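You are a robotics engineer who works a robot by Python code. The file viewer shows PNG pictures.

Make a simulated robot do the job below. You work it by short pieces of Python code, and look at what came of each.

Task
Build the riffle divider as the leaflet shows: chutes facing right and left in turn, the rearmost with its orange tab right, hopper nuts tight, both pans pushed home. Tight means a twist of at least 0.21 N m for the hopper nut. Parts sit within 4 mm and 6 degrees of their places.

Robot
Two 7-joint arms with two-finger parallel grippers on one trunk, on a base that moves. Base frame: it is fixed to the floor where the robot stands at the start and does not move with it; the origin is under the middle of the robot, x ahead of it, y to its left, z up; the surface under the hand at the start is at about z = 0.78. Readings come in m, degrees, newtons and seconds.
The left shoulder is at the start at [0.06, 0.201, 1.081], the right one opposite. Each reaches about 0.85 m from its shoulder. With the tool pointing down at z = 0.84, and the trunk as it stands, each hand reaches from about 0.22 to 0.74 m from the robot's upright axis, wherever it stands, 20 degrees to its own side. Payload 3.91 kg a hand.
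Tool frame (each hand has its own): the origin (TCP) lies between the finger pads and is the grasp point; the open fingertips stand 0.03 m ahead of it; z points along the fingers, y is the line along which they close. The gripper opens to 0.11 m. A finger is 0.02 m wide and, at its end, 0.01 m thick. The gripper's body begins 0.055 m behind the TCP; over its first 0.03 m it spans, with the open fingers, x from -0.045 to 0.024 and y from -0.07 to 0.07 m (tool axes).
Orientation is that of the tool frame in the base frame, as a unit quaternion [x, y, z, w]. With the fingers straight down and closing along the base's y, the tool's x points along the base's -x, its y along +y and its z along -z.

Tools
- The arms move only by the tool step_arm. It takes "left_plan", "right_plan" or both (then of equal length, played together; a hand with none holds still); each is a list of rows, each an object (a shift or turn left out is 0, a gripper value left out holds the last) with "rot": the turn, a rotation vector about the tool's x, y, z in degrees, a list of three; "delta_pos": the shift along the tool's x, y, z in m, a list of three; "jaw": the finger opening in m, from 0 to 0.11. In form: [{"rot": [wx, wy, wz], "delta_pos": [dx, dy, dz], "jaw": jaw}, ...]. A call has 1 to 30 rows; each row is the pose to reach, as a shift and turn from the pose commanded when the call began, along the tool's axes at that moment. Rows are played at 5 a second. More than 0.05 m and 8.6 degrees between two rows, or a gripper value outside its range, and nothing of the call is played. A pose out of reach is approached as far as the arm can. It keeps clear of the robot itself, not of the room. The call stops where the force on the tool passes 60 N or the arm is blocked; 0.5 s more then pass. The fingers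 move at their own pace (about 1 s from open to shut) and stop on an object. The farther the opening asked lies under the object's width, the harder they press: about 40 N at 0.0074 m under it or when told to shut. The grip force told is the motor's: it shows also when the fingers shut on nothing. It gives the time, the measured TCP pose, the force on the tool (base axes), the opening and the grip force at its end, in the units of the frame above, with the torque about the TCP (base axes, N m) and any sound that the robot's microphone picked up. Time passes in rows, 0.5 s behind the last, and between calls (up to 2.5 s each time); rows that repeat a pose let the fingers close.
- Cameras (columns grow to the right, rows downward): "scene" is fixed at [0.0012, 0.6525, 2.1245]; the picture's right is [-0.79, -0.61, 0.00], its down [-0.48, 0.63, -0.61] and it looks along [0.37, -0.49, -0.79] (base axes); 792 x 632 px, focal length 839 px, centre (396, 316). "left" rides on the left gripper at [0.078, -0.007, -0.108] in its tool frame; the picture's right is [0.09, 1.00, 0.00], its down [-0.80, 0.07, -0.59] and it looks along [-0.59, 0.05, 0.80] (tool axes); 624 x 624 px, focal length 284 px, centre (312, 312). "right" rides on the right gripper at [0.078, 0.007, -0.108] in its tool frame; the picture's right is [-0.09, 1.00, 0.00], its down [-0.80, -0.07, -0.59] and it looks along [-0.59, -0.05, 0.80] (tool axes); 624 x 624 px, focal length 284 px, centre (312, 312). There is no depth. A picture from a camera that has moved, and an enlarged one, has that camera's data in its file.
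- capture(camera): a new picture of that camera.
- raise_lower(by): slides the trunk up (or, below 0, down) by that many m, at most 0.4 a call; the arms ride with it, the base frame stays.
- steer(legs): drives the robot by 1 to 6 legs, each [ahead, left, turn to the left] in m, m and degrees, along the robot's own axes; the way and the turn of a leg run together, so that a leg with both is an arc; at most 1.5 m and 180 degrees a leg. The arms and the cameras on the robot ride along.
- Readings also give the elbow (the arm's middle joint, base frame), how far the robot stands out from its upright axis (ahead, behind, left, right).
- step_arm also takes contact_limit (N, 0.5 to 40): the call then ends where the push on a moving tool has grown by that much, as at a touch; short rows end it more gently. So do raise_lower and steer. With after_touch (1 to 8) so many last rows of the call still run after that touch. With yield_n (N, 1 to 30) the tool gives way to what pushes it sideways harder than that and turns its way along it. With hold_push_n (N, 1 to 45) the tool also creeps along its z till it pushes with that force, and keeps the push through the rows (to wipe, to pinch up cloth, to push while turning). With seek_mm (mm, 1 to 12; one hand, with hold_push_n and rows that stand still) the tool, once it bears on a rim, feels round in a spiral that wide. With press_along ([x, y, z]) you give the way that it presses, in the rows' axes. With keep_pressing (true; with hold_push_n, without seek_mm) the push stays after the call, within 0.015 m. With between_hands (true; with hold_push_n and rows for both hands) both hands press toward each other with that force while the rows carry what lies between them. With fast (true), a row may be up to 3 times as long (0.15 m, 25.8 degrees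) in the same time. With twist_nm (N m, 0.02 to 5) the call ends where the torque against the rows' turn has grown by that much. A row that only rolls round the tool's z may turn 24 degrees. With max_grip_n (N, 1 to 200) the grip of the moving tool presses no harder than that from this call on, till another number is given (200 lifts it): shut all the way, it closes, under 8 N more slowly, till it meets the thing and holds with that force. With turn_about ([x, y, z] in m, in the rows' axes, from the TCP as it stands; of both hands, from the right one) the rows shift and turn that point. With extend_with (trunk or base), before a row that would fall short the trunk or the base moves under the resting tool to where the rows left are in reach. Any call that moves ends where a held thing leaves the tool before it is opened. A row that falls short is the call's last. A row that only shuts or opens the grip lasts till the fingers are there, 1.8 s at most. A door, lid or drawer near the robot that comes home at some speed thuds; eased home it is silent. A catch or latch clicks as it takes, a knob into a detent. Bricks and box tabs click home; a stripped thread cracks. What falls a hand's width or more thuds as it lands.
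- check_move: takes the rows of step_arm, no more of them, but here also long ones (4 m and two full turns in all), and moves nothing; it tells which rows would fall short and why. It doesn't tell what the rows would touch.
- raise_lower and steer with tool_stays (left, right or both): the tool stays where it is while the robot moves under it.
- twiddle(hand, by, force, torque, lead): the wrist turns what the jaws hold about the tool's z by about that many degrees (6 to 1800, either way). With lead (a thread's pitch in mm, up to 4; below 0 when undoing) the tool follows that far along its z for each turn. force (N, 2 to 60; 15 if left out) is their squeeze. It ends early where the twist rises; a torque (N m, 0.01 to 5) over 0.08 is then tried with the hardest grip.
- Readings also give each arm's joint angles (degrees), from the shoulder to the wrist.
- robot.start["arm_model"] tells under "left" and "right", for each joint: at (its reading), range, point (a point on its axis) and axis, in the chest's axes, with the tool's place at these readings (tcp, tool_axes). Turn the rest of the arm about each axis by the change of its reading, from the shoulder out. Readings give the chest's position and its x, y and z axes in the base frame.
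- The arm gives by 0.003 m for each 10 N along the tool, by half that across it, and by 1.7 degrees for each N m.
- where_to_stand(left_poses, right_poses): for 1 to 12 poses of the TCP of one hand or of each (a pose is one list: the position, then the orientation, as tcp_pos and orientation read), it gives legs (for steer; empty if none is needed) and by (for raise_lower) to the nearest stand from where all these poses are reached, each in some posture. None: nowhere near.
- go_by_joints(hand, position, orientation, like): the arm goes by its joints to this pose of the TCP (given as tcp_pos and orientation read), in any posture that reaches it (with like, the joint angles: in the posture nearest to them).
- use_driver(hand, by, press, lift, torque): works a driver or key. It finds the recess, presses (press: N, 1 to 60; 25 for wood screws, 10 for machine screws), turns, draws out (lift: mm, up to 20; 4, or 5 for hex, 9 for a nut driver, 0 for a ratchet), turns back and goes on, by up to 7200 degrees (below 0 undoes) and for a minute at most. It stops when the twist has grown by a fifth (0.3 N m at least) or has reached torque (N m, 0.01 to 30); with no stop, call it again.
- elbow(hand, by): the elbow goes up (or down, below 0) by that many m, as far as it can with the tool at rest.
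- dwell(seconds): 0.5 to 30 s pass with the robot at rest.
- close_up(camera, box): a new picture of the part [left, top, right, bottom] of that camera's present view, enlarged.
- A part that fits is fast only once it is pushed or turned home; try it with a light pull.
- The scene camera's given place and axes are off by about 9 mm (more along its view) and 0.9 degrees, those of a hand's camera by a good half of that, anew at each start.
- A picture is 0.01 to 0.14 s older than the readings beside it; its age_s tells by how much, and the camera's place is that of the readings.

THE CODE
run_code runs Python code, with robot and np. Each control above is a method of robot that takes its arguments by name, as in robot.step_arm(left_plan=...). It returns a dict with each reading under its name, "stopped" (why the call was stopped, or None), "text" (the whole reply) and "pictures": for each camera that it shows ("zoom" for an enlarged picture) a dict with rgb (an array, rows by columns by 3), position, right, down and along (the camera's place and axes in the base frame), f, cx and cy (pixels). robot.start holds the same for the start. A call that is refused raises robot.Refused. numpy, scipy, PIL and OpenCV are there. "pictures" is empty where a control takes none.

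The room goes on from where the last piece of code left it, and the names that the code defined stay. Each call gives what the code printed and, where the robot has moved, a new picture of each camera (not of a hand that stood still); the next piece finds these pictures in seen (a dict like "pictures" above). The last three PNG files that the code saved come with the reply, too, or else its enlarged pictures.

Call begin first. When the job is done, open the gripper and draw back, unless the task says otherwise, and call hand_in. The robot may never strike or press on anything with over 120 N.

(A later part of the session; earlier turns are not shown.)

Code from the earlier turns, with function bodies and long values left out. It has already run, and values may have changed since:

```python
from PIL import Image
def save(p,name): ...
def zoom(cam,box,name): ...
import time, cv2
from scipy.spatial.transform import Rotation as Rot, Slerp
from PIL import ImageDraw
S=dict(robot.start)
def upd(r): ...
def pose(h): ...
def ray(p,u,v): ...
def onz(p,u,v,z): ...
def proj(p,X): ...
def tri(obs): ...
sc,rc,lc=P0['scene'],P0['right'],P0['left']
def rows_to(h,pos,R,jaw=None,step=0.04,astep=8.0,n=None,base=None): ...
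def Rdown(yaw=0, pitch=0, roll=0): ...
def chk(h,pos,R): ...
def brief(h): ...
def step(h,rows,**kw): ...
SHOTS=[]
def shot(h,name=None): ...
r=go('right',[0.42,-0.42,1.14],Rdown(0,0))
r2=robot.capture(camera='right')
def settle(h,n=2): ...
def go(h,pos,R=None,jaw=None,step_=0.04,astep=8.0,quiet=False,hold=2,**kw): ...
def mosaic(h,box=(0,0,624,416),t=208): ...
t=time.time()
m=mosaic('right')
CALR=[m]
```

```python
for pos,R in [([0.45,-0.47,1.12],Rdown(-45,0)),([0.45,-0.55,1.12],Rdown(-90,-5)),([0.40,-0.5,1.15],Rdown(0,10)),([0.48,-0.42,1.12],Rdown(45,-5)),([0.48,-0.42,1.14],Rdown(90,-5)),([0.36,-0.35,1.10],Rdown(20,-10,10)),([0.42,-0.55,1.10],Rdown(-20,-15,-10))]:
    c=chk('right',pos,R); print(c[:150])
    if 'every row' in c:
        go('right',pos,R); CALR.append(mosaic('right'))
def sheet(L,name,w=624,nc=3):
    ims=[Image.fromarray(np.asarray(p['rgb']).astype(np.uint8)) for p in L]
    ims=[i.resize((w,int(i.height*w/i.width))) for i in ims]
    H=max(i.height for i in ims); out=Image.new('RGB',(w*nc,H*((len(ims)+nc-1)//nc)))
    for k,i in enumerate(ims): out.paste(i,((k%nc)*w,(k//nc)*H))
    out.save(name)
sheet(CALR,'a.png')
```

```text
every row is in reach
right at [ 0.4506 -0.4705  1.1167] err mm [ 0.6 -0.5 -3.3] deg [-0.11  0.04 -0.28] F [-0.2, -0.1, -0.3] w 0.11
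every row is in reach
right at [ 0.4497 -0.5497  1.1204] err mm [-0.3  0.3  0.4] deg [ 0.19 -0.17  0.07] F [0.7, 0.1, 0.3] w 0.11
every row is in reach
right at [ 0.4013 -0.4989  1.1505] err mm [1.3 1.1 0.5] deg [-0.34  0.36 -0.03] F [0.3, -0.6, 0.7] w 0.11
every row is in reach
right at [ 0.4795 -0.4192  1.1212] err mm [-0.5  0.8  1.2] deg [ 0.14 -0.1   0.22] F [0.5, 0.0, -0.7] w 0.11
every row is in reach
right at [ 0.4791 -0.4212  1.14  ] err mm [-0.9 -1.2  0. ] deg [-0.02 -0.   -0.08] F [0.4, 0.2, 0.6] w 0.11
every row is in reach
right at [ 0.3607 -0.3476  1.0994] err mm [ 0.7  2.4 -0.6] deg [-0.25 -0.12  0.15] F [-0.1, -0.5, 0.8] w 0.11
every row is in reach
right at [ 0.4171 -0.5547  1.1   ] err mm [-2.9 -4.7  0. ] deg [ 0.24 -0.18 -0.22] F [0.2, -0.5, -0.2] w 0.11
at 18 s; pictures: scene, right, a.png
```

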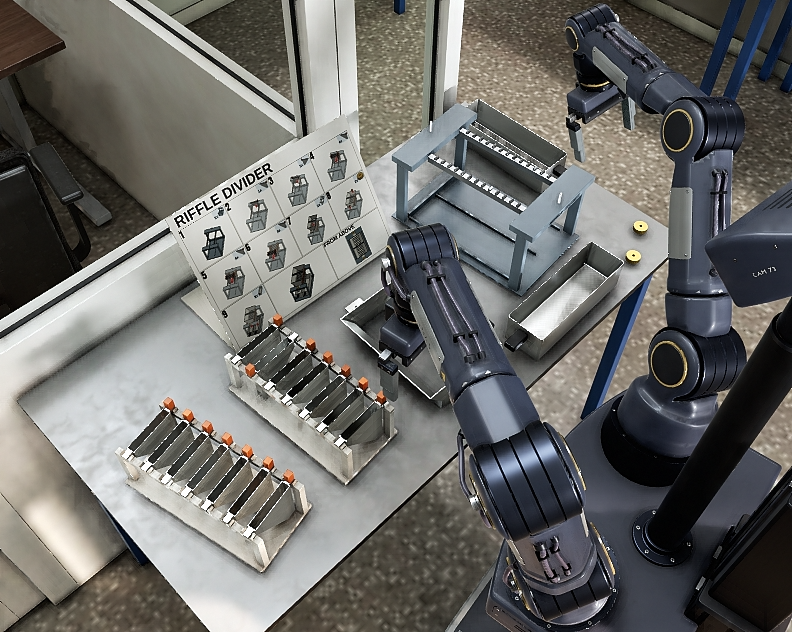

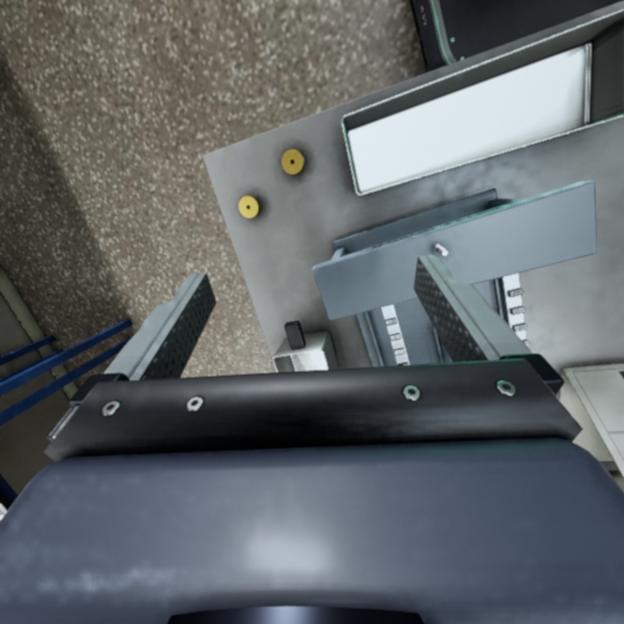

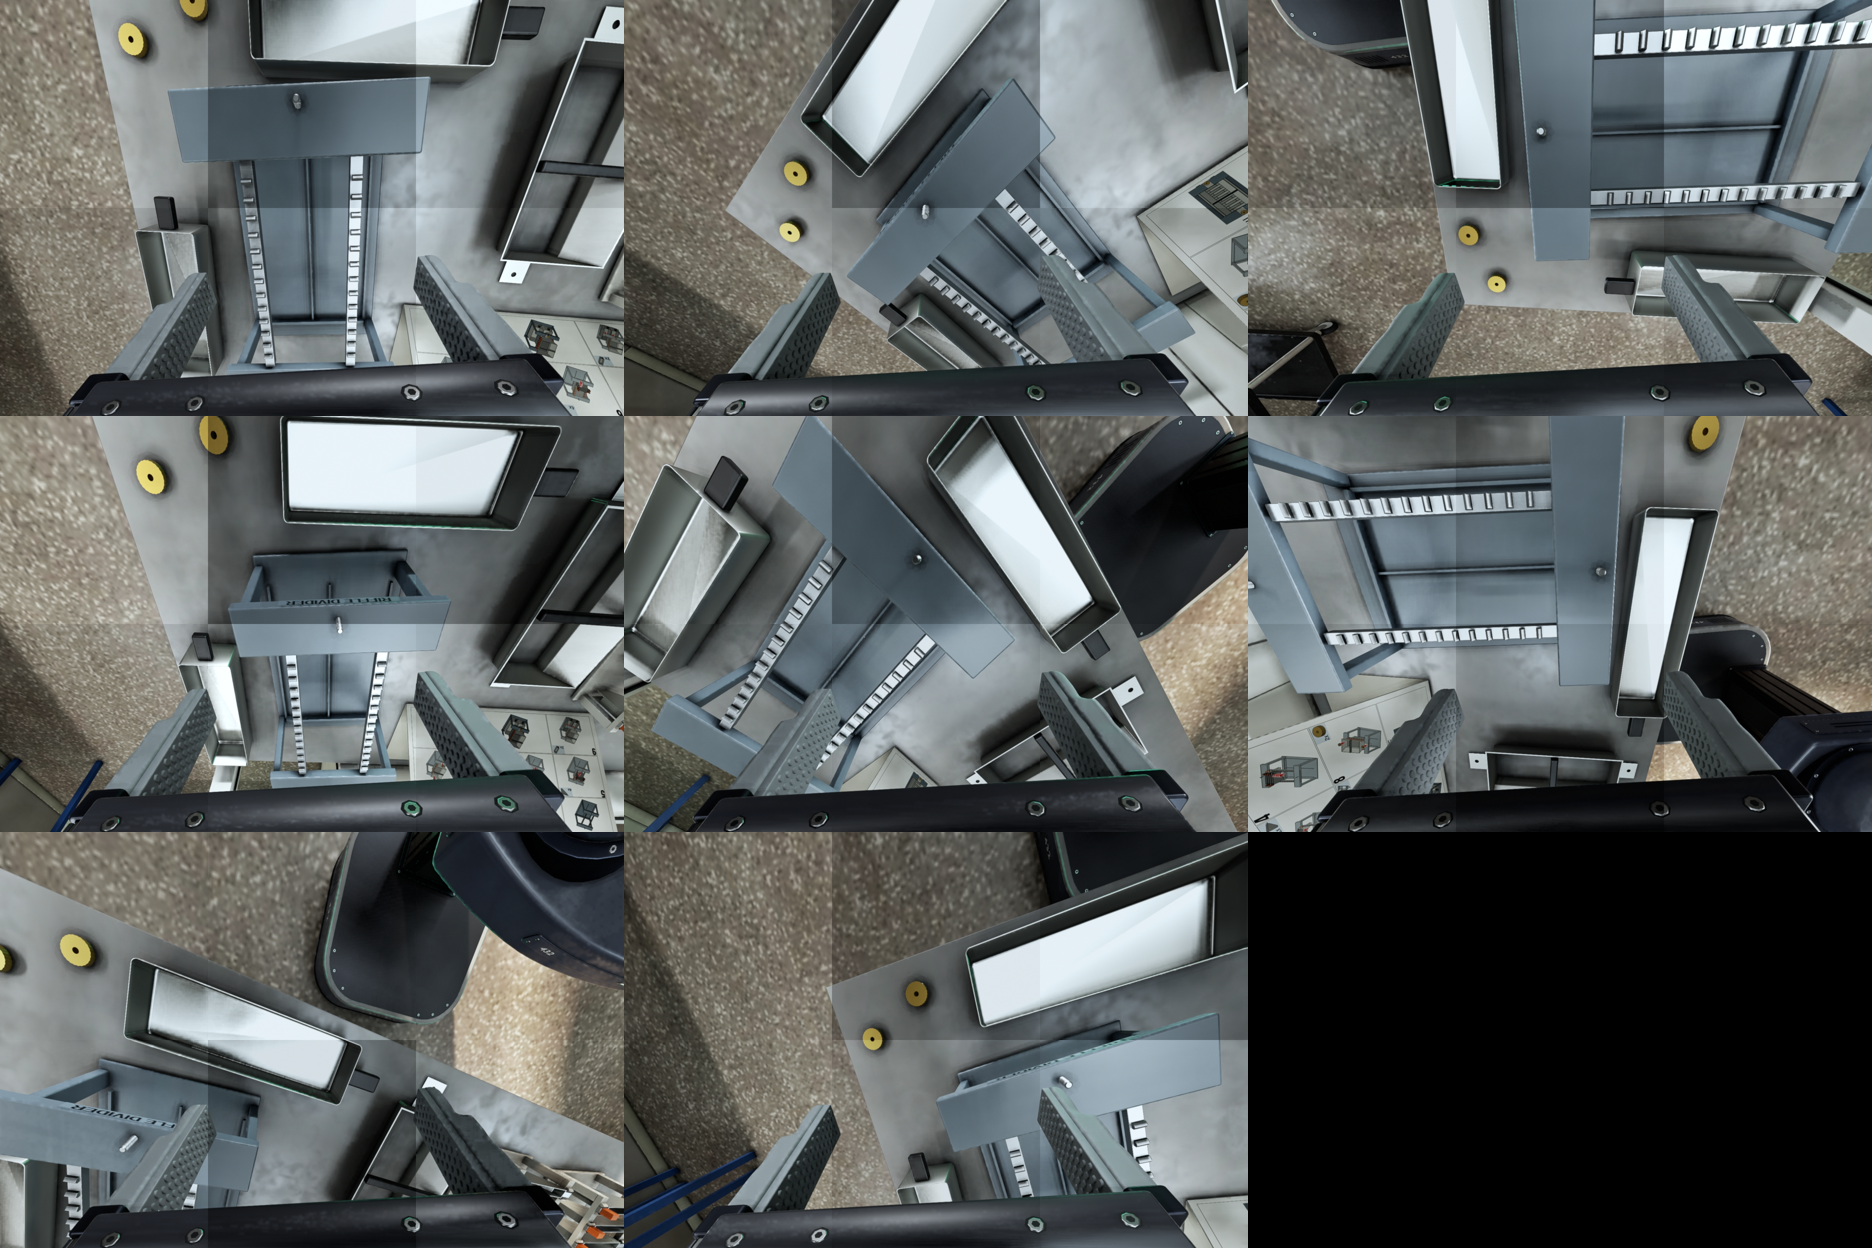

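```python
from scipy.optimize import least_squares
def camR(p): # columns: right, down, along
    M=np.stack([p['right'],p['down'],p['along']],1); U,_,Vt=np.linalg.svd(M); return U@Vt
def gmask(p):
    s=p['f']/284.2; H,W=p['rgb'].shape[:2]; m=np.full((H,W),255,np.uint8)
    if p['cam']=='right':
        polys=[[(0,440),(70,365),(100,365),(150,295),(190,262),(222,270),(222,310),(190,372),(470,358),(408,290),(410,248),(445,248),(530,345),(560,350),(624,440),(624,624),(0,624)]]
    else:
        polys=[[(624-x,y) for x,y in [(0,440),(70,365),(100,365),(150,295),(190,262),(222,270),(222,310),(190,372),(470,358),(408,290),(410,248),(445,248),(530,345),(560,350),(624,440),(624,624),(0,624)]]]
    for q in polys: cv2.fillPoly(m,[(np.array(q)*s).astype(np.int32)],0)
    for k in range(1,3):
        m[:,624*k-6:624*k+6]=0; m[624*k-6:624*k+6,:]=0
    return m
sift=cv2.SIFT_create(nfeatures=8000,contrastThreshold=0.02)
def feats(p):
    if 'kp' not in p:
        g=cv2.cvtColor(np.asarray(p['rgb']).astype(np.uint8),cv2.COLOR_RGB2GRAY)
        k,d=sift.detectAndCompute(g,gmask(p)); p['kp']=np.array([x.pt for x in k])+0.25; p['des']=d
    return p['kp'],p['des']
def nrays(p,uv):
    d=np.c_[(uv[:,0]-p['cx'])/p['f'],(uv[:,1]-p['cy'])/p['f'],np.ones(len(uv))]; return d/np.linalg.norm(d,axis=1,keepdims=True)
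def pair_tri(o1,d1,o2,d2):
    n=np.cross(d1,d2); nn=np.linalg.norm(n,axis=1); b=o2-o1
    t1=np.einsum('ij,ij->i',np.cross(b,d2),n)/nn**2; t2=np.einsum('ij,ij->i',np.cross(b,d1),n)/nn**2
    dist=(n@b)/nn
    return t1,t2,dist,(o1+d1*t1[:,None]+o2+d2*t2[:,None])/2
def matches(L):
    out=[]; bf=cv2.BFMatcher()
    for i in range(len(L)):
        for j in range(i+1,len(L)):
            k1,d1=feats(L[i]);k2,d2=feats(L[j])
            mm=[a for a,b in bf.knnMatch(d1,d2,k=2) if a.distance<0.75*b.distance]
            if not mm: continue
            a=k1[[x.queryIdx for x in mm]]; b=k2[[x.trainIdx for x in mm]]
            t1,t2,dist,X=pair_tri(L[i]['position'],nrays(L[i],a)@camR(L[i]).T,L[j]['position'],nrays(L[j],b)@camR(L[j]).T)
            ok=(t1>0.15)&(t2>0.15)&(t1<2.5)&(np.abs(dist)<0.012+0.03*t1)
            if ok.sum()>=4: out.append((i,j,a[ok],b[ok],X[ok]))
    return out
MR=matches(CALR)
for i,j,a,b,X in MR: print(i,j,len(a),(X[:,2]>0.6).sum(),end=' | ')
```

```text
0 1 425 32 | 0 2 453 30 | 0 3 1183 88 | 0 4 105 75 | 0 5 44 44 | 0 6 8 8 | 0 7 420 13 | 1 2 469 21 | 1 3 196 11 | 1 4 27 26 | 1 5 17 12 | 1 6 19 18 | 1 7 1642 25 | 2 3 164 15 | 2 4 34 26 | 2 5 42 42 | 2 6 7 2 | 2 7 775 25 | 3 4 44 12 | 3 5 41 39 | 3 6 8 8 | 3 7 193 38 | 4 5 98 58 | 4 6 428 9 | 4 7 22 13 | 5 6 50 6 | 5 7 14 11 | 6 7 37 2 |
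at 18 s; pictures: none, as the robot has not moved
```

```python
def fit_mount(L,M,x0=None,sp=0.0003,sa=0.05,cap=80,verbose=True):
    rng=np.random.default_rng(0); D=[]
    for i,j,a,b,X in M:
        hi=np.where(X[:,2]>0.6)[0]; lo=np.where(X[:,2]<=0.6)[0]
        idx=np.r_[rng.permutation(hi)[:cap],rng.permutation(lo)[:cap]]
        D.append((i,j,nrays(L[i],a[idx]),nrays(L[j],b[idx])))
    Rs=[camR(p) for p in L]; n=len(L)
    def cams(x):
        dR=Rot.from_rotvec(x[3:6],degrees=True).as_matrix(); C=[]
        for k,p in enumerate(L):
            e=x[6+6*k:12+6*k]
            C.append((p['position']+Rs[k]@x[:3]*1e-3+e[:3]*1e-3, Rot.from_rotvec(e[3:],degrees=True).as_matrix()@Rs[k]@dR))
        return C
    def res(x,raw=False):
        C=cams(x); out=[]
        for i,j,a,b in D:
            t1,t2,dist,X=pair_tri(C[i][0],a@C[i][1].T,C[j][0],b@C[j][1].T)
            r=dist/np.sqrt(t1**2+t2**2)*852/0.6
            out.append(r)
        r=np.concatenate(out)
        if raw: return r
        r=np.sign(r)*np.sqrt(2*np.log1p(r*r/2))
        e=x[6:].reshape(n,6)
        return np.r_[r,(e[:,:3]*1e-3/sp).ravel(),(e[:,3:]/sa).ravel(),x[:3]/6,x[3:6]/0.7]
    x=np.zeros(6+6*n)
    if x0 is not None: x[:6]=x0
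    s=least_squares(res,x)
    cov=np.linalg.inv(s.jac.T@s.jac)
    if verbose:
        print('before',np.median(np.abs(res(x,True)))*0.6,'after px',np.median(np.abs(res(s.x,True)))*0.6)
        print('mount',s.x[:6],'sd',np.sqrt(np.diag(cov))[:6]); print(s.x[6:].reshape(n,6))
    return s.x,cams(s.x)
xr,Cr=fit_mount(CALR,MR)
```

```text
before 1.6775031705331218 after px 0.1462812737111961
mount [-0.4466 -0.6661  0.8774  0.1571 -0.175  -0.1061] sd [0.1748 0.4868 0.7537 0.025  0.045  0.0638]
[[-0.2957  0.2627  0.4295  0.0371 -0.003  -0.0612]
 [-0.6567 -0.0309 -0.204   0.0161 -0.0579 -0.079 ]
 [-0.0125 -0.3076 -0.4763 -0.0004  0.0928  0.1075]
 [ 0.2433 -0.2341 -0.0796 -0.0606 -0.0364  0.0669]
 [-0.3777  0.5662 -0.5368 -0.0133  0.0098 -0.0146]
 [ 0.5262 -0.4357 -0.0808 -0.0369  0.0037  0.0679]
 [ 0.178   0.2796  0.7753 -0.0557 -0.019  -0.0009]
 [ 0.3952 -0.1001  0.1726  0.0813 -0.027  -0.1111]]
at 18 s; pictures: none, as the robot has not moved
```

```python
for p in CALR:
    R=Rot.from_quat(p['q']); print(R.inv().apply(p['position']-p['tcp'])*1000, (R.inv()*Rot.from_matrix(camR(p))).as_rotvec(degrees=True))
xr2,Cr2=fit_mount(CALR,MR,sp=0.001,sa=0.2)
```

```text
[  77.9021    6.9355 -107.5539] [-27.5604 -30.1644  91.4182]
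[  76.0383    7.3395 -110.0723] [-27.4154 -30.2083  91.4695]
[  77.228     7.622  -109.7464] [-27.5872 -30.2053  91.5222]
[  77.1863    5.2852 -109.3048] [-27.6799 -30.1382  91.6713]
[  78.904     5.1279 -109.2376] [-27.5056 -30.092   91.3888]
[  79.07      7.5951 -109.0942] [-27.7072 -30.0962  91.6289]
[  78.2224    5.3067 -109.0642] [-27.6343 -30.1029  91.6424]
[  76.4906    6.3366 -108.4002] [-27.6826 -30.0545  91.5581]
before 1.6775031705331218 after px 0.14549414282468856
mount [-0.3693 -0.9633  1.1955  0.1279 -0.1862 -0.1094] sd [0.4912 1.3021 1.9717 0.0921 0.1481 0.2017]
[[-0.056   0.2575  0.6754  0.041   0.0229 -0.0887]
 [-1.1193 -0.0746 -0.0985  0.0163 -0.0988 -0.0879]
 [-0.325  -0.4428 -1.2277  0.0006  0.0706  0.1055]
 [ 0.62   -0.2798 -0.317  -0.0594 -0.0558  0.0824]
 [-0.677   0.8131 -0.644  -0.0535  0.014  -0.0319]
 [ 0.7903 -0.9351 -0.0606 -0.0362  0.0052  0.1303]
 [ 0.224   0.5792  1.4705 -0.1157 -0.0397 -0.0152]
 [ 0.5431  0.0825  0.202   0.0901 -0.0256 -0.1134]]
at 18 s; pictures: none, as the robot has not moved
```

```python
MOUNT={'right':xr[:6].copy(),'left':np.zeros(6)}
def setcam(p,o,R):
    q=dict(p); q['position']=np.array(o); q['right'],q['down'],q['along']=R[:,0],R[:,1],R[:,2]; q['cor']=True; return q
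def cor(p):
    if p.get('cor') or p.get('cam','scene')=='scene': return p
    x=MOUNT[p['cam']]; R=camR(p)
    return setcam(p,p['position']+R@x[:3]*1e-3,R@Rot.from_rotvec(x[3:6],degrees=True).as_matrix())
VR=[setcam(p,*c) for p,c in zip(CALR,Cr)]
def crops(L,X,name,half=45,scale=3,nc=6,marks=None):
    # crops round the projections of 3D points X in views L; returns crop origins
    ims=[];info=[]
    for x in X:
        for p in L:
            u,v=proj(p,x); H,W=p['rgb'].shape[:2]
            if not(0<u<W and 0<v<H) or gmask(p)[int(v),int(u)]==0 and v>700: continue
            u0,v0=int(round(u))-half,int(round(v))-half
            im=Image.fromarray(np.asarray(p['rgb']).astype(np.uint8)).crop((u0,v0,u0+2*half,v0+2*half)).resize((2*half*scale,)*2,Image.BICUBIC)
            d=ImageDraw.Draw(im); cx,cy=(u-u0)*scale,(v-v0)*scale
            for a,b in[((-12,0),(-4,0)),((4,0),(12,0)),((0,-12),(0,-4)),((0,4),(0,12))]: d.line([cx+a[0],cy+a[1],cx+b[0],cy+b[1]],fill=(255,0,0))
            d.text((2,2),f"v{p['id']} {u:.0f},{v:.0f}",fill=(255,255,0)); ims.append(im)
    w=2*half*scale; out=Image.new('RGB',(w*nc,w*((len(ims)+nc-1)//nc)))
    for k,i in enumerate(ims): out.paste(i,((k%nc)*w,(k//nc)*w))
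    out.save(name)
v0,v1,v2,v3,v4,v5,v6,v7=VR
def T(*o): 
    X,r=tri([(p,u*3,v*3) for p,u,v in o]); return X,r
bFL=T((v0,430.5,77),(v1,1018-624,79),(v3,451,601-416),(v4,1015-624,639-416),(v5,1610-1248,684-416),(v7,1219-624,1013-832))
bFR=T((v0,168,89.5),(v1,847-624,275),(v2,1535-1248,261),(v3,229,605-416),(v7,937-624,1098-832))
bRL=T((v0,421.5,153),(v1,1055-624,137),(v3,441,650-416),(v4,973-624,678-416),(v5,1559-1248,685-416),(v7,1221-624,1084-832))
bRR=T((v0,182.5,162),(v2,1588-1248,259),(v3,235,657-416),(v4,773-624,483-416),(v7,952-624,1152-832))
n1=T((v0,130.8,39.3),(v1,790-624,232),(v2,1497-1248,284),(v3,150,477-416),(v7,872-624,1039-832))
n2=T((v1,795-624,173),(v2,1468-1248,236),(v3,213,435-416),(v5,1705-1248,431-416),(v6,76,950-832),(v7,916-624,993-832))
st=T((v0,296.3,97.5),(v2,1540-1248,131),(v4,919-624,560-416),(v5,1602-1248,572-416))
for n,x in dict(bFL=bFL,bFR=bFR,bRL=bRL,bRR=bRR,n1=n1,n2=n2,st=st).items(): print(n,x)
crops(VR,[st[0],n1[0],n2[0]],'a.png',nc=7)
```

```text
bFL (array([ 0.433 , -0.3665,  0.964 ]), [0.0003, 0.0035, 0.0008, 0.0008, 0.0016, 0.0004])
bFR (array([ 0.4193, -0.5854,  0.9593]), [0.0007, 0.0017, 0.0007, 0.0014, 0.0012])
bRL (array([ 0.4863, -0.3685,  0.9627]), [0.0006, 0.0011, 0.0044, 0.0011, 0.0015, 0.0007])
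bRR (array([ 0.4737, -0.59  ,  0.9614]), [0.0014, 0.0026, 0.0043, 0.0015, 0.0008])
n1 (array([ 0.3259, -0.685 ,  0.7938]), [0.0002, 0.0004, 0.001, 0.0006, 0.0006])
n2 (array([ 0.2986, -0.598 ,  0.7963]), [0.0005, 0.0008, 0.0009, 0.0008, 0.0006, 0.0006])
st (array([ 0.4398, -0.4756,  0.9811]), [0.0008, 0.0006, 0.0009, 0.001])
at 18 s; pictures: a.png
```

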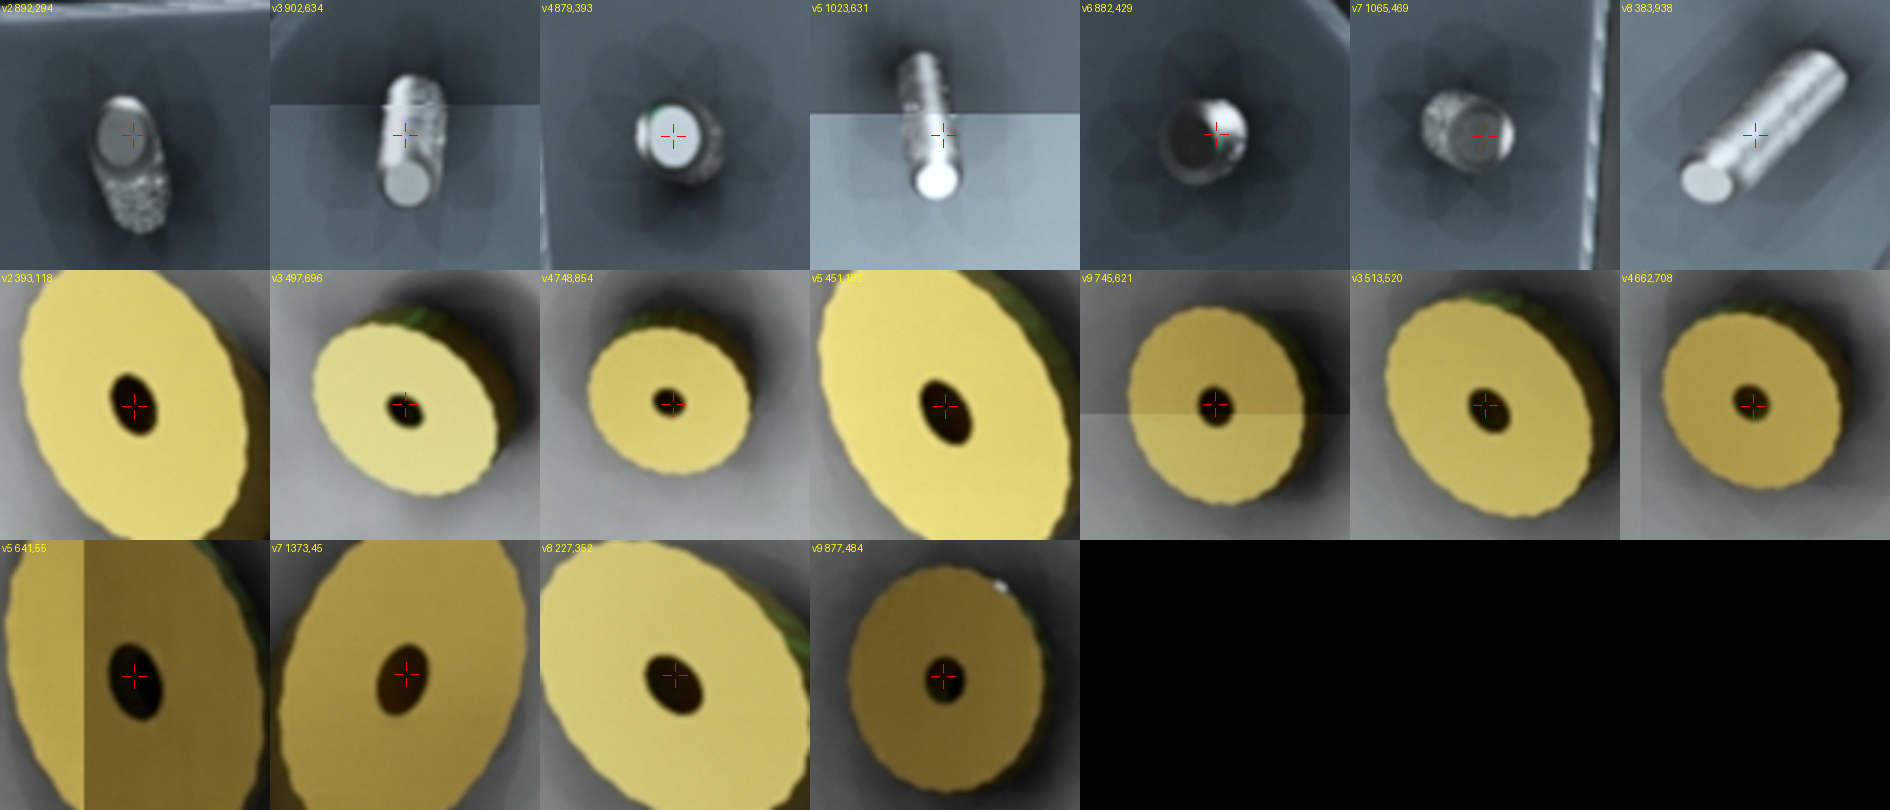

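```python
stF=tri([(v0,888,294.7),(v1,902.7,650.7),(v2,879.3,393.3),(v3,1021,646.3),(v4,874.3,430),(v5,1062.3,469.3),(v6,367,953.7)]); print(stF)
def plane_view(p,O,eu,ev,ur,vr,res=0.0004,grid=0.01,lab=0.02,lines=False):
    # picture of the plane O+u*eu+v*ev ; u grows to the right, v grows upward
    us=np.arange(ur[0],ur[1],res)+res/2; vs=np.arange(vr[1],vr[0],-res)-res/2
    X=np.asarray(O)[None,None]+us[None,:,None]*np.asarray(eu)+vs[:,None,None]*np.asarray(ev)
    uv=proj(p,X).astype(np.float32)-0.5
    im=Image.fromarray(cv2.remap(np.asarray(p['rgb']).astype(np.uint8),uv[...,0],uv[...,1],cv2.INTER_CUBIC))
    d=ImageDraw.Draw(im,'RGBA')
    for k in range(int(np.ceil(ur[0]/grid)),int(ur[1]/grid)+1):
        x=(k*grid-ur[0])/res; big=abs(k*grid/lab-round(k*grid/lab))<1e-6
        d.line([x,0,x,im.height if(lines and big) else 6],fill=(255,0,0,110 if lines else 255))
        if big: d.text((x+2,6),f'{k*grid*1000:.0f}',fill=(255,0,0))
    for k in range(int(np.ceil(vr[0]/grid)),int(vr[1]/grid)+1):
        y=(vr[1]-k*grid)/res; big=abs(k*grid/lab-round(k*grid/lab))<1e-6
        d.line([0,y,im.width if(lines and big) else 6,y],fill=(255,0,0,110 if lines else 255))
        if big: d.text((8,y-10),f'{k*grid*1000:.0f}',fill=(255,0,0))
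    return im
def hcat(ims,name,nc=None):
    nc=nc or len(ims); w=max(i.width for i in ims)+4; h=max(i.height for i in ims)+4
    out=Image.new('RGB',(w*nc,h*((len(ims)+nc-1)//nc)))
    for k,i in enumerate(ims): out.paste(i,((k%nc)*w,(k//nc)*h))
    out.save(name)
def axes(yaw):
    a=np.radians(yaw); return np.array([np.cos(a),np.sin(a),0]),np.array([np.sin(a),-np.cos(a),0])  # forward, right
fyaw=-3.5; ef,er=axes(fyaw); O=np.r_[stF[0][:2],0.962]
hcat([plane_view(p,O,er,ef,(-0.125,0.125),(-0.03,0.37),lines=True) for p in (v0,v5,v2)],'a.png')
O2=np.r_[stF[0][:2],0.945]
hcat([plane_view(p,O2,er,ef,(-0.125,0.125),(-0.03,0.37),lines=True) for p in (v0,v5,v2)],'b.png')
```

```text
(array([ 0.4411, -0.4764,  0.989 ]), [0.0004, 0.0006, 0.0008, 0.0004, 0.0003, 0.0005, 0.0002])
at 18 s; pictures: a.png, b.png
```

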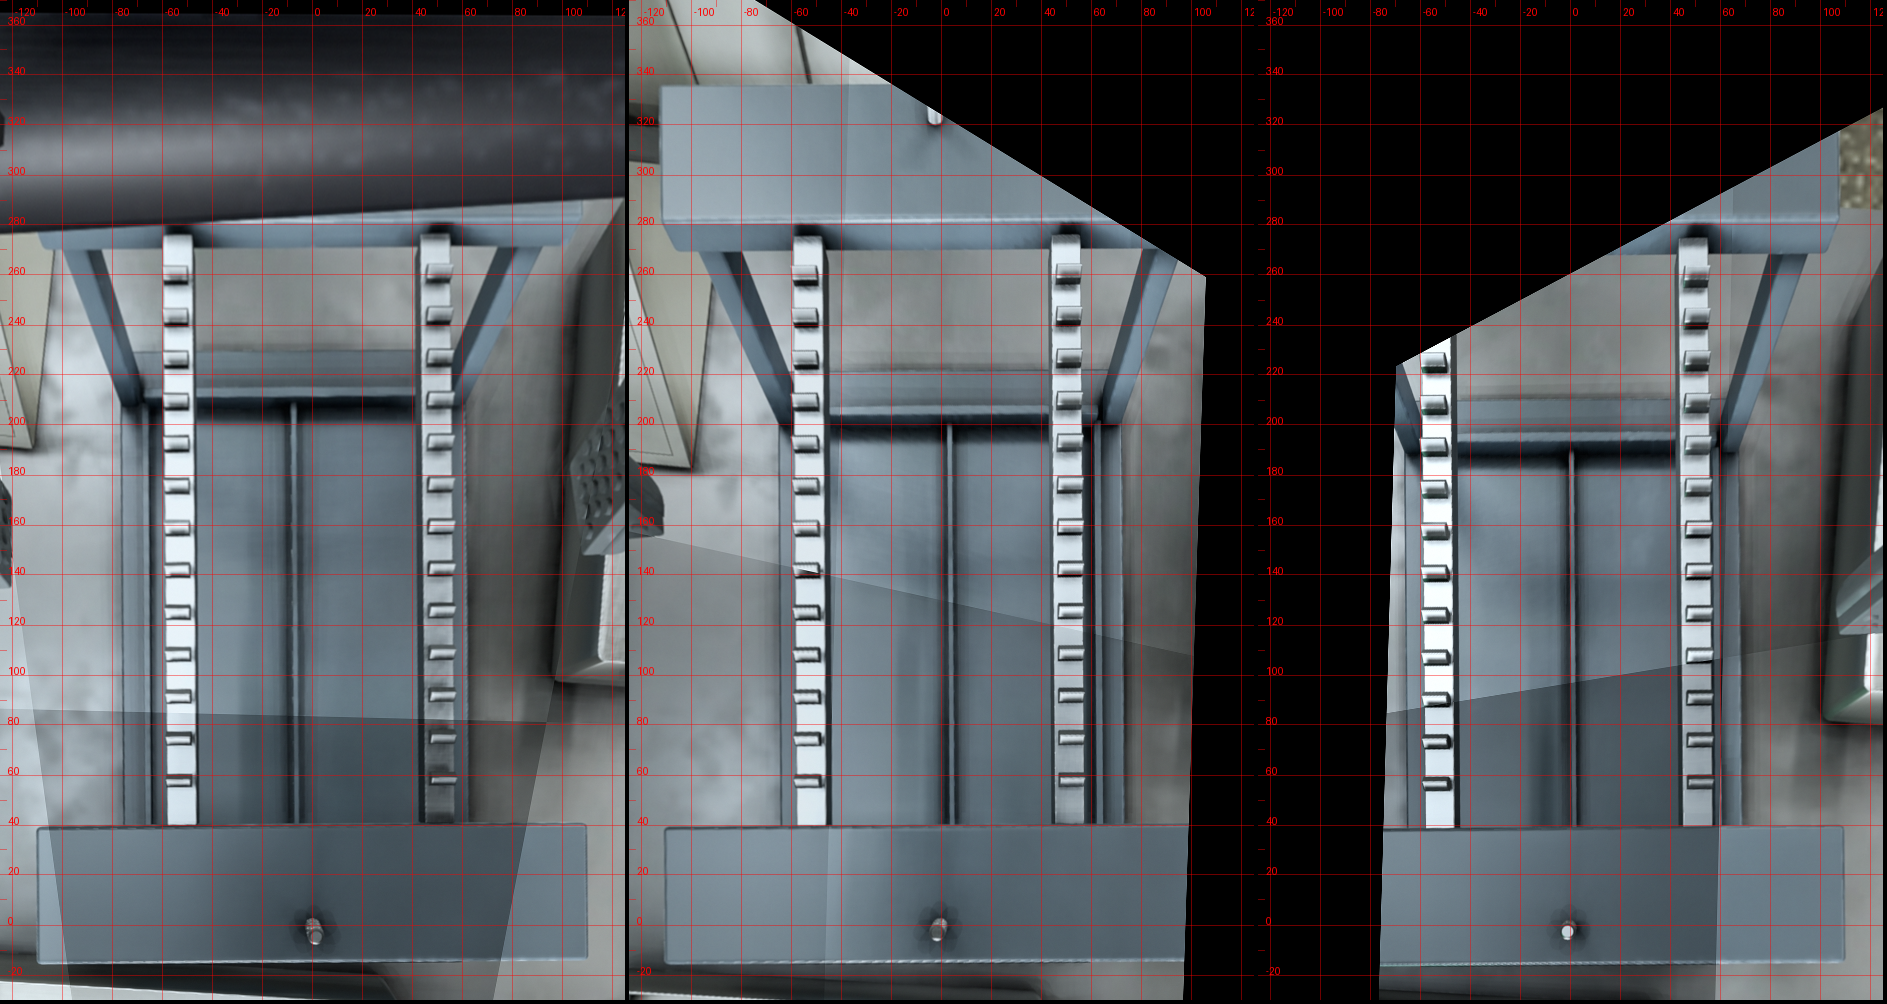

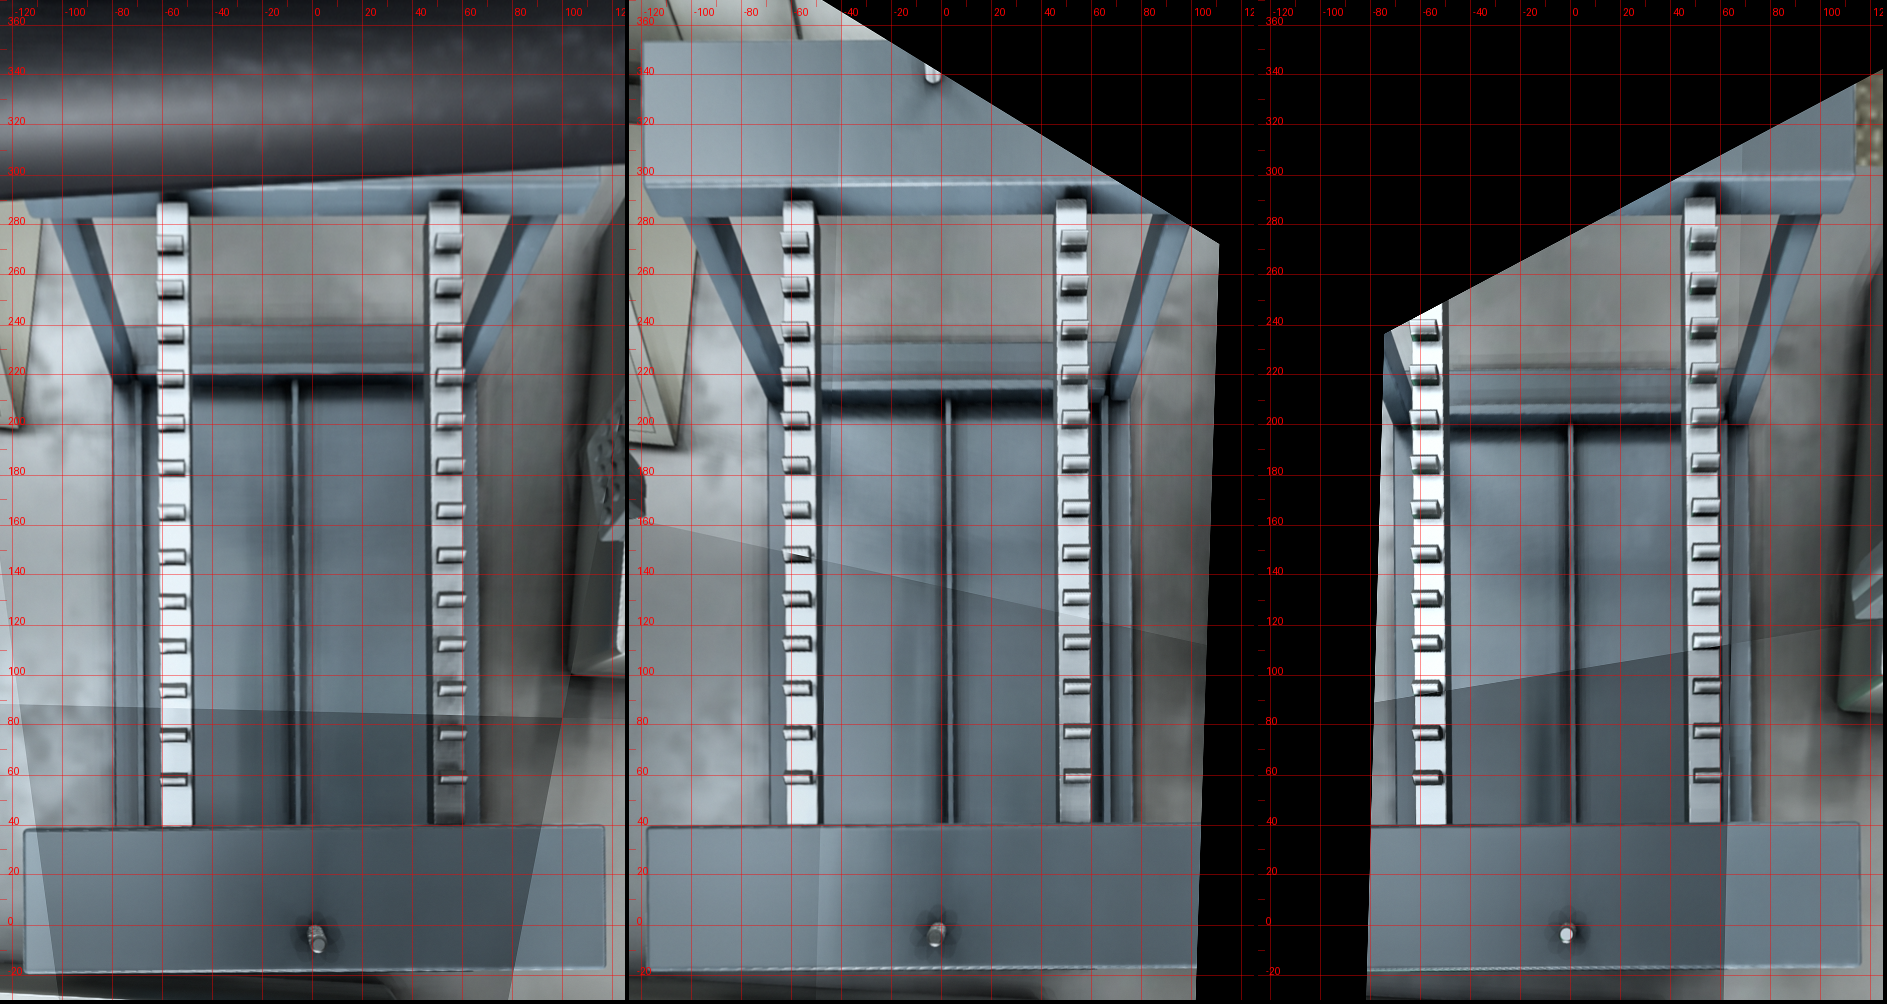

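```python
go('right',[0.36,-0.40,1.15],Rdown(0,0))
CALL=[]
for pos,R in [([0.42,0.20,1.10],Rdown(0,0)),([0.56,0.20,1.08],Rdown(0,-12)),([0.52,0.22,1.08],Rdown(-45,-5)),([0.56,0.12,1.08],Rdown(-90,-5)),([0.56,0.26,1.08],Rdown(45,-5)),([0.56,0.30,1.08],Rdown(90,-5)),([0.40,0.3,1.03],Rdown(0,15)),([0.40,0.05,1.08],Rdown(-10,5,-10))]:
    c=chk('left',pos,R); print(c[:150])
    if 'every row' in c:
        go('left',pos,R); CALL.append(mosaic('left'))
sheet(CALL,'a.png')
ML=matches(CALL)
for i,j,a,b,X in ML: print(i,j,len(a),(X[:,2]>0.6).sum(),end=' | ')
xl,Cl=fit_mount(CALL,ML,sp=0.0007,sa=0.1)
```

```text
right at [ 0.3608 -0.3977  1.1524] err mm [0.8 2.3 2.4] deg [0.34 0.11 0.  ] F [0.2, -0.5, -0.7] w 0.11
every row is in reach
left at [0.4201 0.2022 1.1018] err mm [0.1 2.2 1.8] deg [0.   0.11 0.  ] F [-0.6, -0.2, 0.0] w 0.1102
every row is in reach
left at [0.5591 0.2003 1.0791] err mm [-0.9  0.3 -0.9] deg [-0.01 -0.29 -0.11] F [0.2, -1.0, -0.5] w 0.1102
every row is in reach
left at [0.5186 0.2186 1.0808] err mm [-1.4 -1.4  0.8] deg [-0.04  0.1   0.14] F [0.4, -0.1, -0.5] w 0.1102
every row is in reach
left at [0.5612 0.1198 1.0793] err mm [ 1.2 -0.2 -0.7] deg [ 0.19 -0.32 -0.1 ] F [-0.1, 1.0, 0.2] w 0.1102
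every row is in reach
left at [0.5597 0.2619 1.08  ] err mm [-0.3  1.9  0. ] deg [-0.4   0.29  0.08] F [0.3, 0.0, 0.4] w 0.1102
every row is in reach
left at [0.5598 0.2981 1.08  ] err mm [-0.2 -1.9  0. ] deg [ 0.14  0.16 -0.09] F [0.2, -0.3, -1.0] w 0.1102
every row is in reach
left at [0.401  0.3009 1.029 ] err mm [ 1.   0.9 -1. ] deg [-0.13 -0.29  0.1 ] F [0.3, 0.0, -1.4] w 0.1102
every row is in reach
left at [0.3969 0.0477 1.0811] err mm [-3.1 -2.3  1.1] deg [0.3  0.2  0.29] F [0.1, -0.9, -0.8] w 0.1102
0 1 1220 67 | 0 2 75 25 | 0 3 45 22 | 0 4 267 21 | 0 5 220 11 | 0 6 871 30 | 0 7 231 42 | 1 2 84 52 | 1 3 61 58 | 1 4 555 138 | 1 5 370 15 | 1 6 571 36 | 1 7 14 9 | 2 3 34 20 | 2 4 62 32 | 2 5 35 34 | 2 6 81 21 | 2 7 15 11 | 3 4 47 47 | 3 5 22 12 | 3 6 14 12 | 3 7 20 16 | 4 5 667 65 | 4 6 217 11 | 4 7 9 6 | 5 6 160 12 | 6 7 36 20 | before 3.259621049240266 after px 0.12933746083106154
mount [ 1.6446 -1.6769  1.7616 -0.3044 -0.3099 -0.6682] sd [0.3596 1.0589 1.65   0.0474 0.0768 0.1007]
[[ 0.3959  0.0347  0.3876  0.0597 -0.0647 -0.0162]
 [ 0.1107 -0.7811  0.0517  0.026   0.0215 -0.0891]
 [ 0.1466 -0.0314 -0.5864 -0.0032  0.0031  0.0342]
 [ 0.1337  0.4515  0.5199 -0.0413  0.0675  0.0242]
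 [-0.1054  0.0282 -0.0315 -0.0767 -0.0346  0.0378]
 [-0.4054  0.1498 -0.2577 -0.0407 -0.0094  0.0936]
 [ 0.2053  0.1904 -0.1305  0.0985 -0.0535 -0.0825]
 [-0.4814 -0.042   0.0468 -0.0037  0.0669  0.0246]]
at 38 s; pictures: scene, right, left, a.png
```

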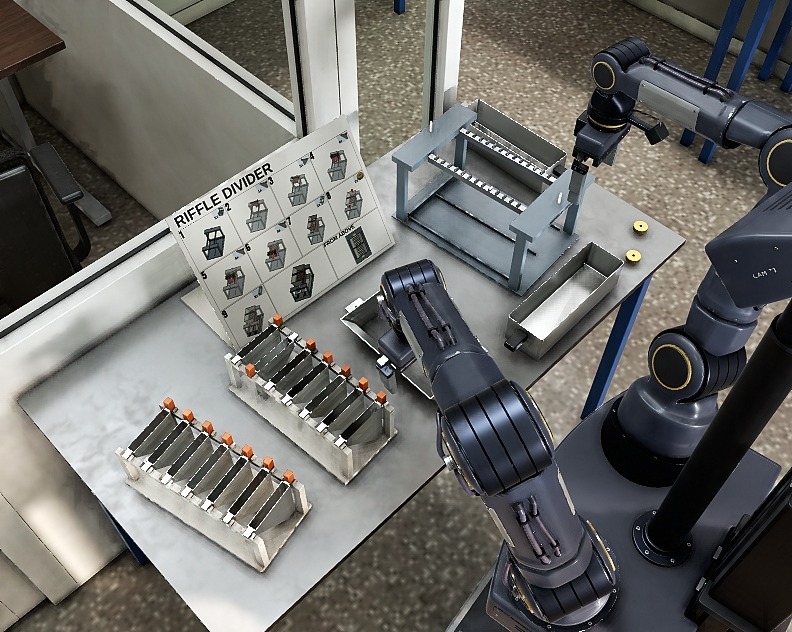

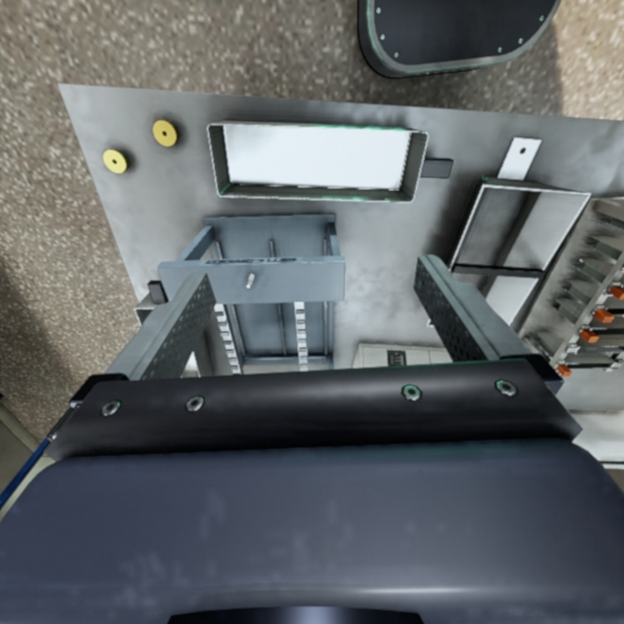

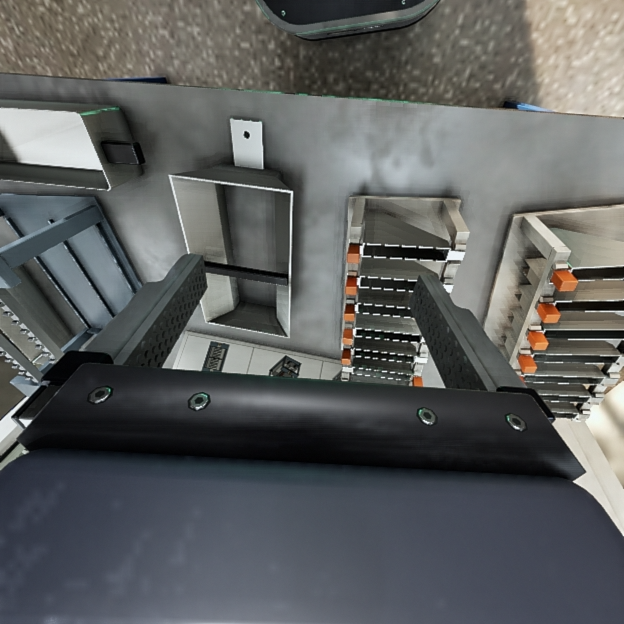

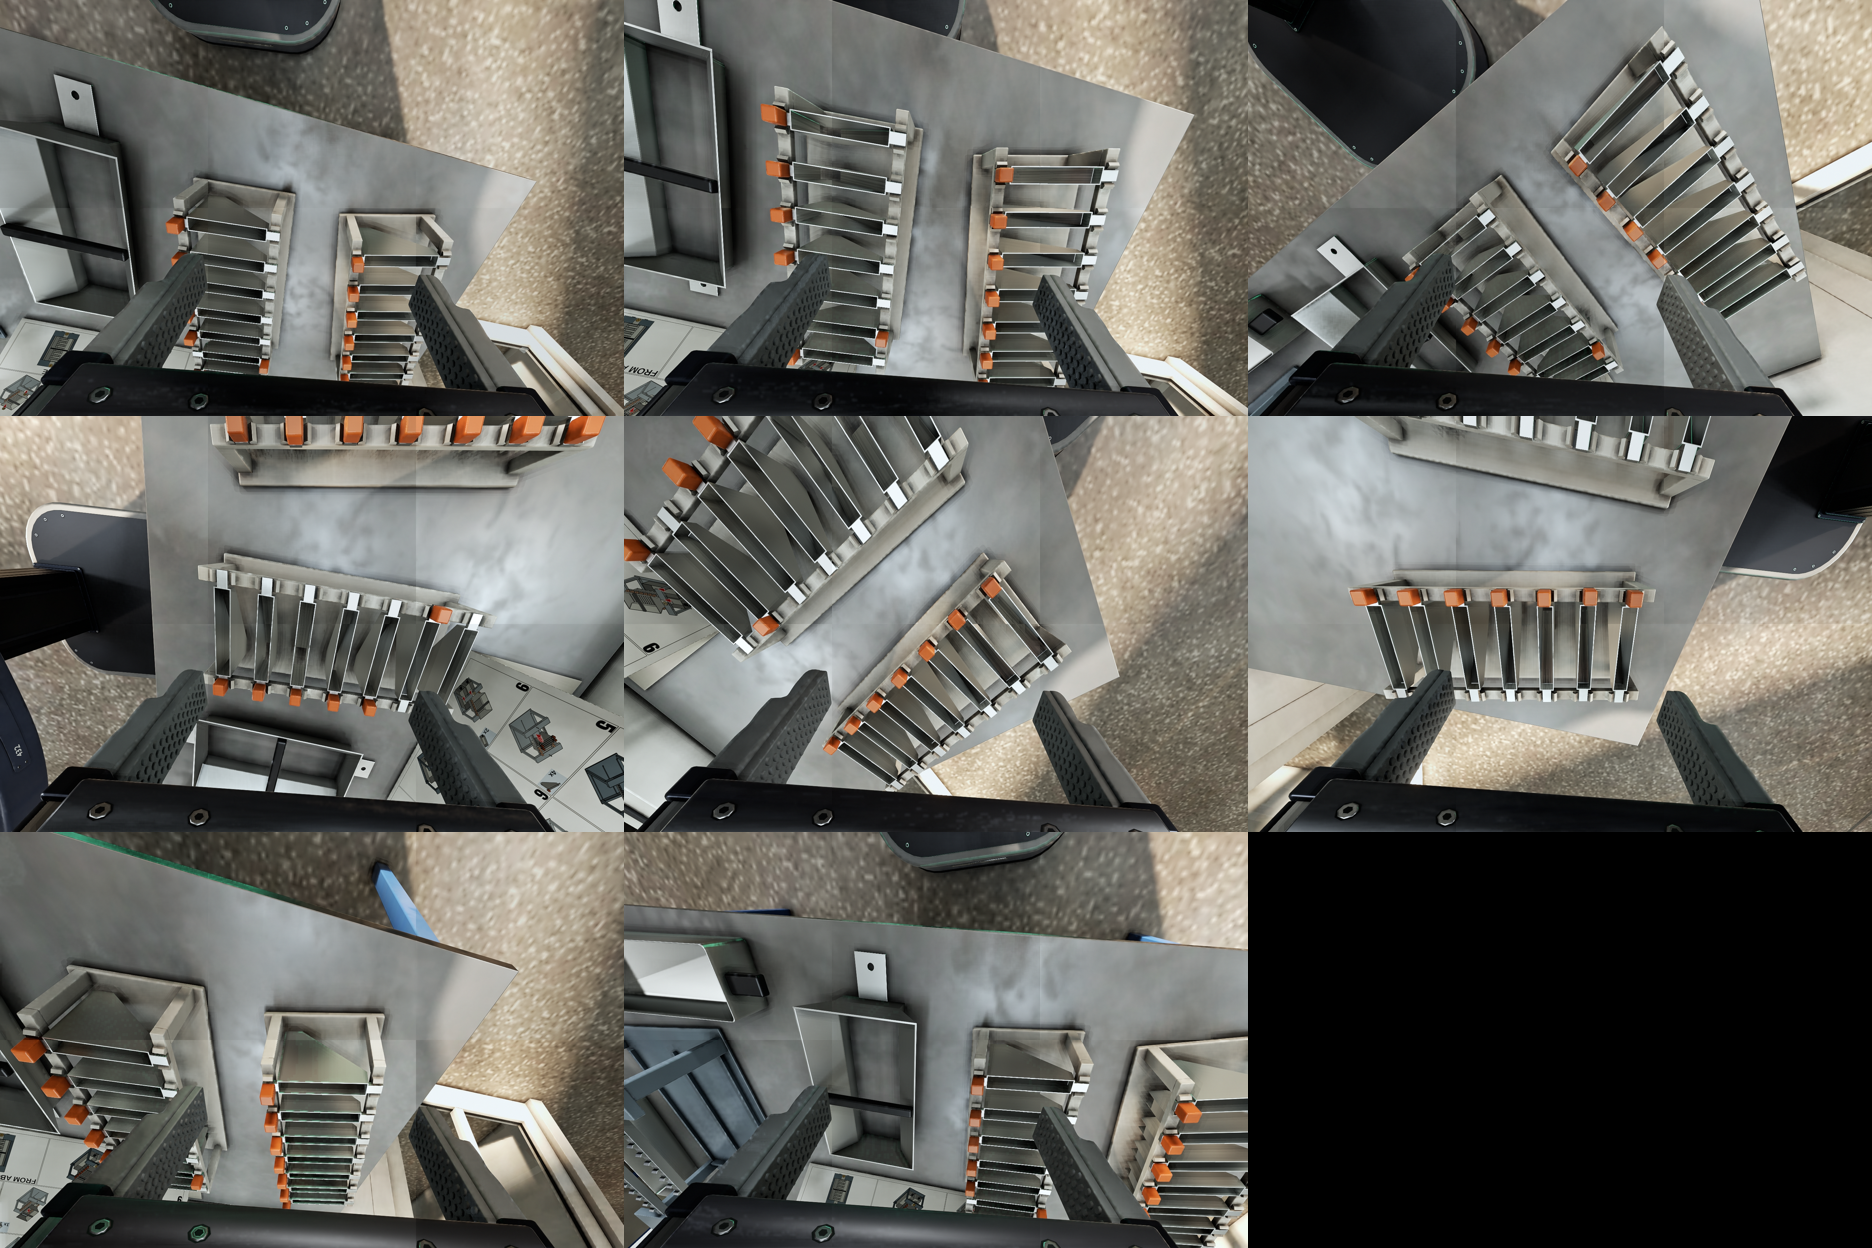

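```python
MOUNT['left']=xl[:6].copy()
VL=[setcam(p,*c) for p,c in zip(CALL,Cl)]
def crop(p,box,scale=1):
    im=Image.fromarray(np.asarray(p['rgb']).astype(np.uint8)).crop(box)
    im=im.resize((int(im.width*scale),int(im.height*scale)),Image.BICUBIC); d=ImageDraw.Draw(im)
    g=50 if scale<3 else 20
    for x in range((box[0]//g+1)*g,box[2],g): d.line([(x-box[0])*scale,0,(x-box[0])*scale,8],fill=(255,0,0)); d.text(((x-box[0])*scale+2,8),str(x),fill=(255,0,0))
    for y in range((box[1]//g+1)*g,box[3],g): d.line([0,(y-box[1])*scale,8,(y-box[1])*scale],fill=(255,0,0)); d.text((10,(y-box[1])*scale-5),str(y),fill=(255,0,0))
    return im
crop(VL[1],(380,220,1540,1180),1.5).save('a.png')
crop(VL[6],(0,350,1250,1150),1.5).save('b.png')
crop(VL[5],(260,420,1260,920),1.8).save('c.png')
```

```text
at 38 s; pictures: a.png, b.png, c.png
```

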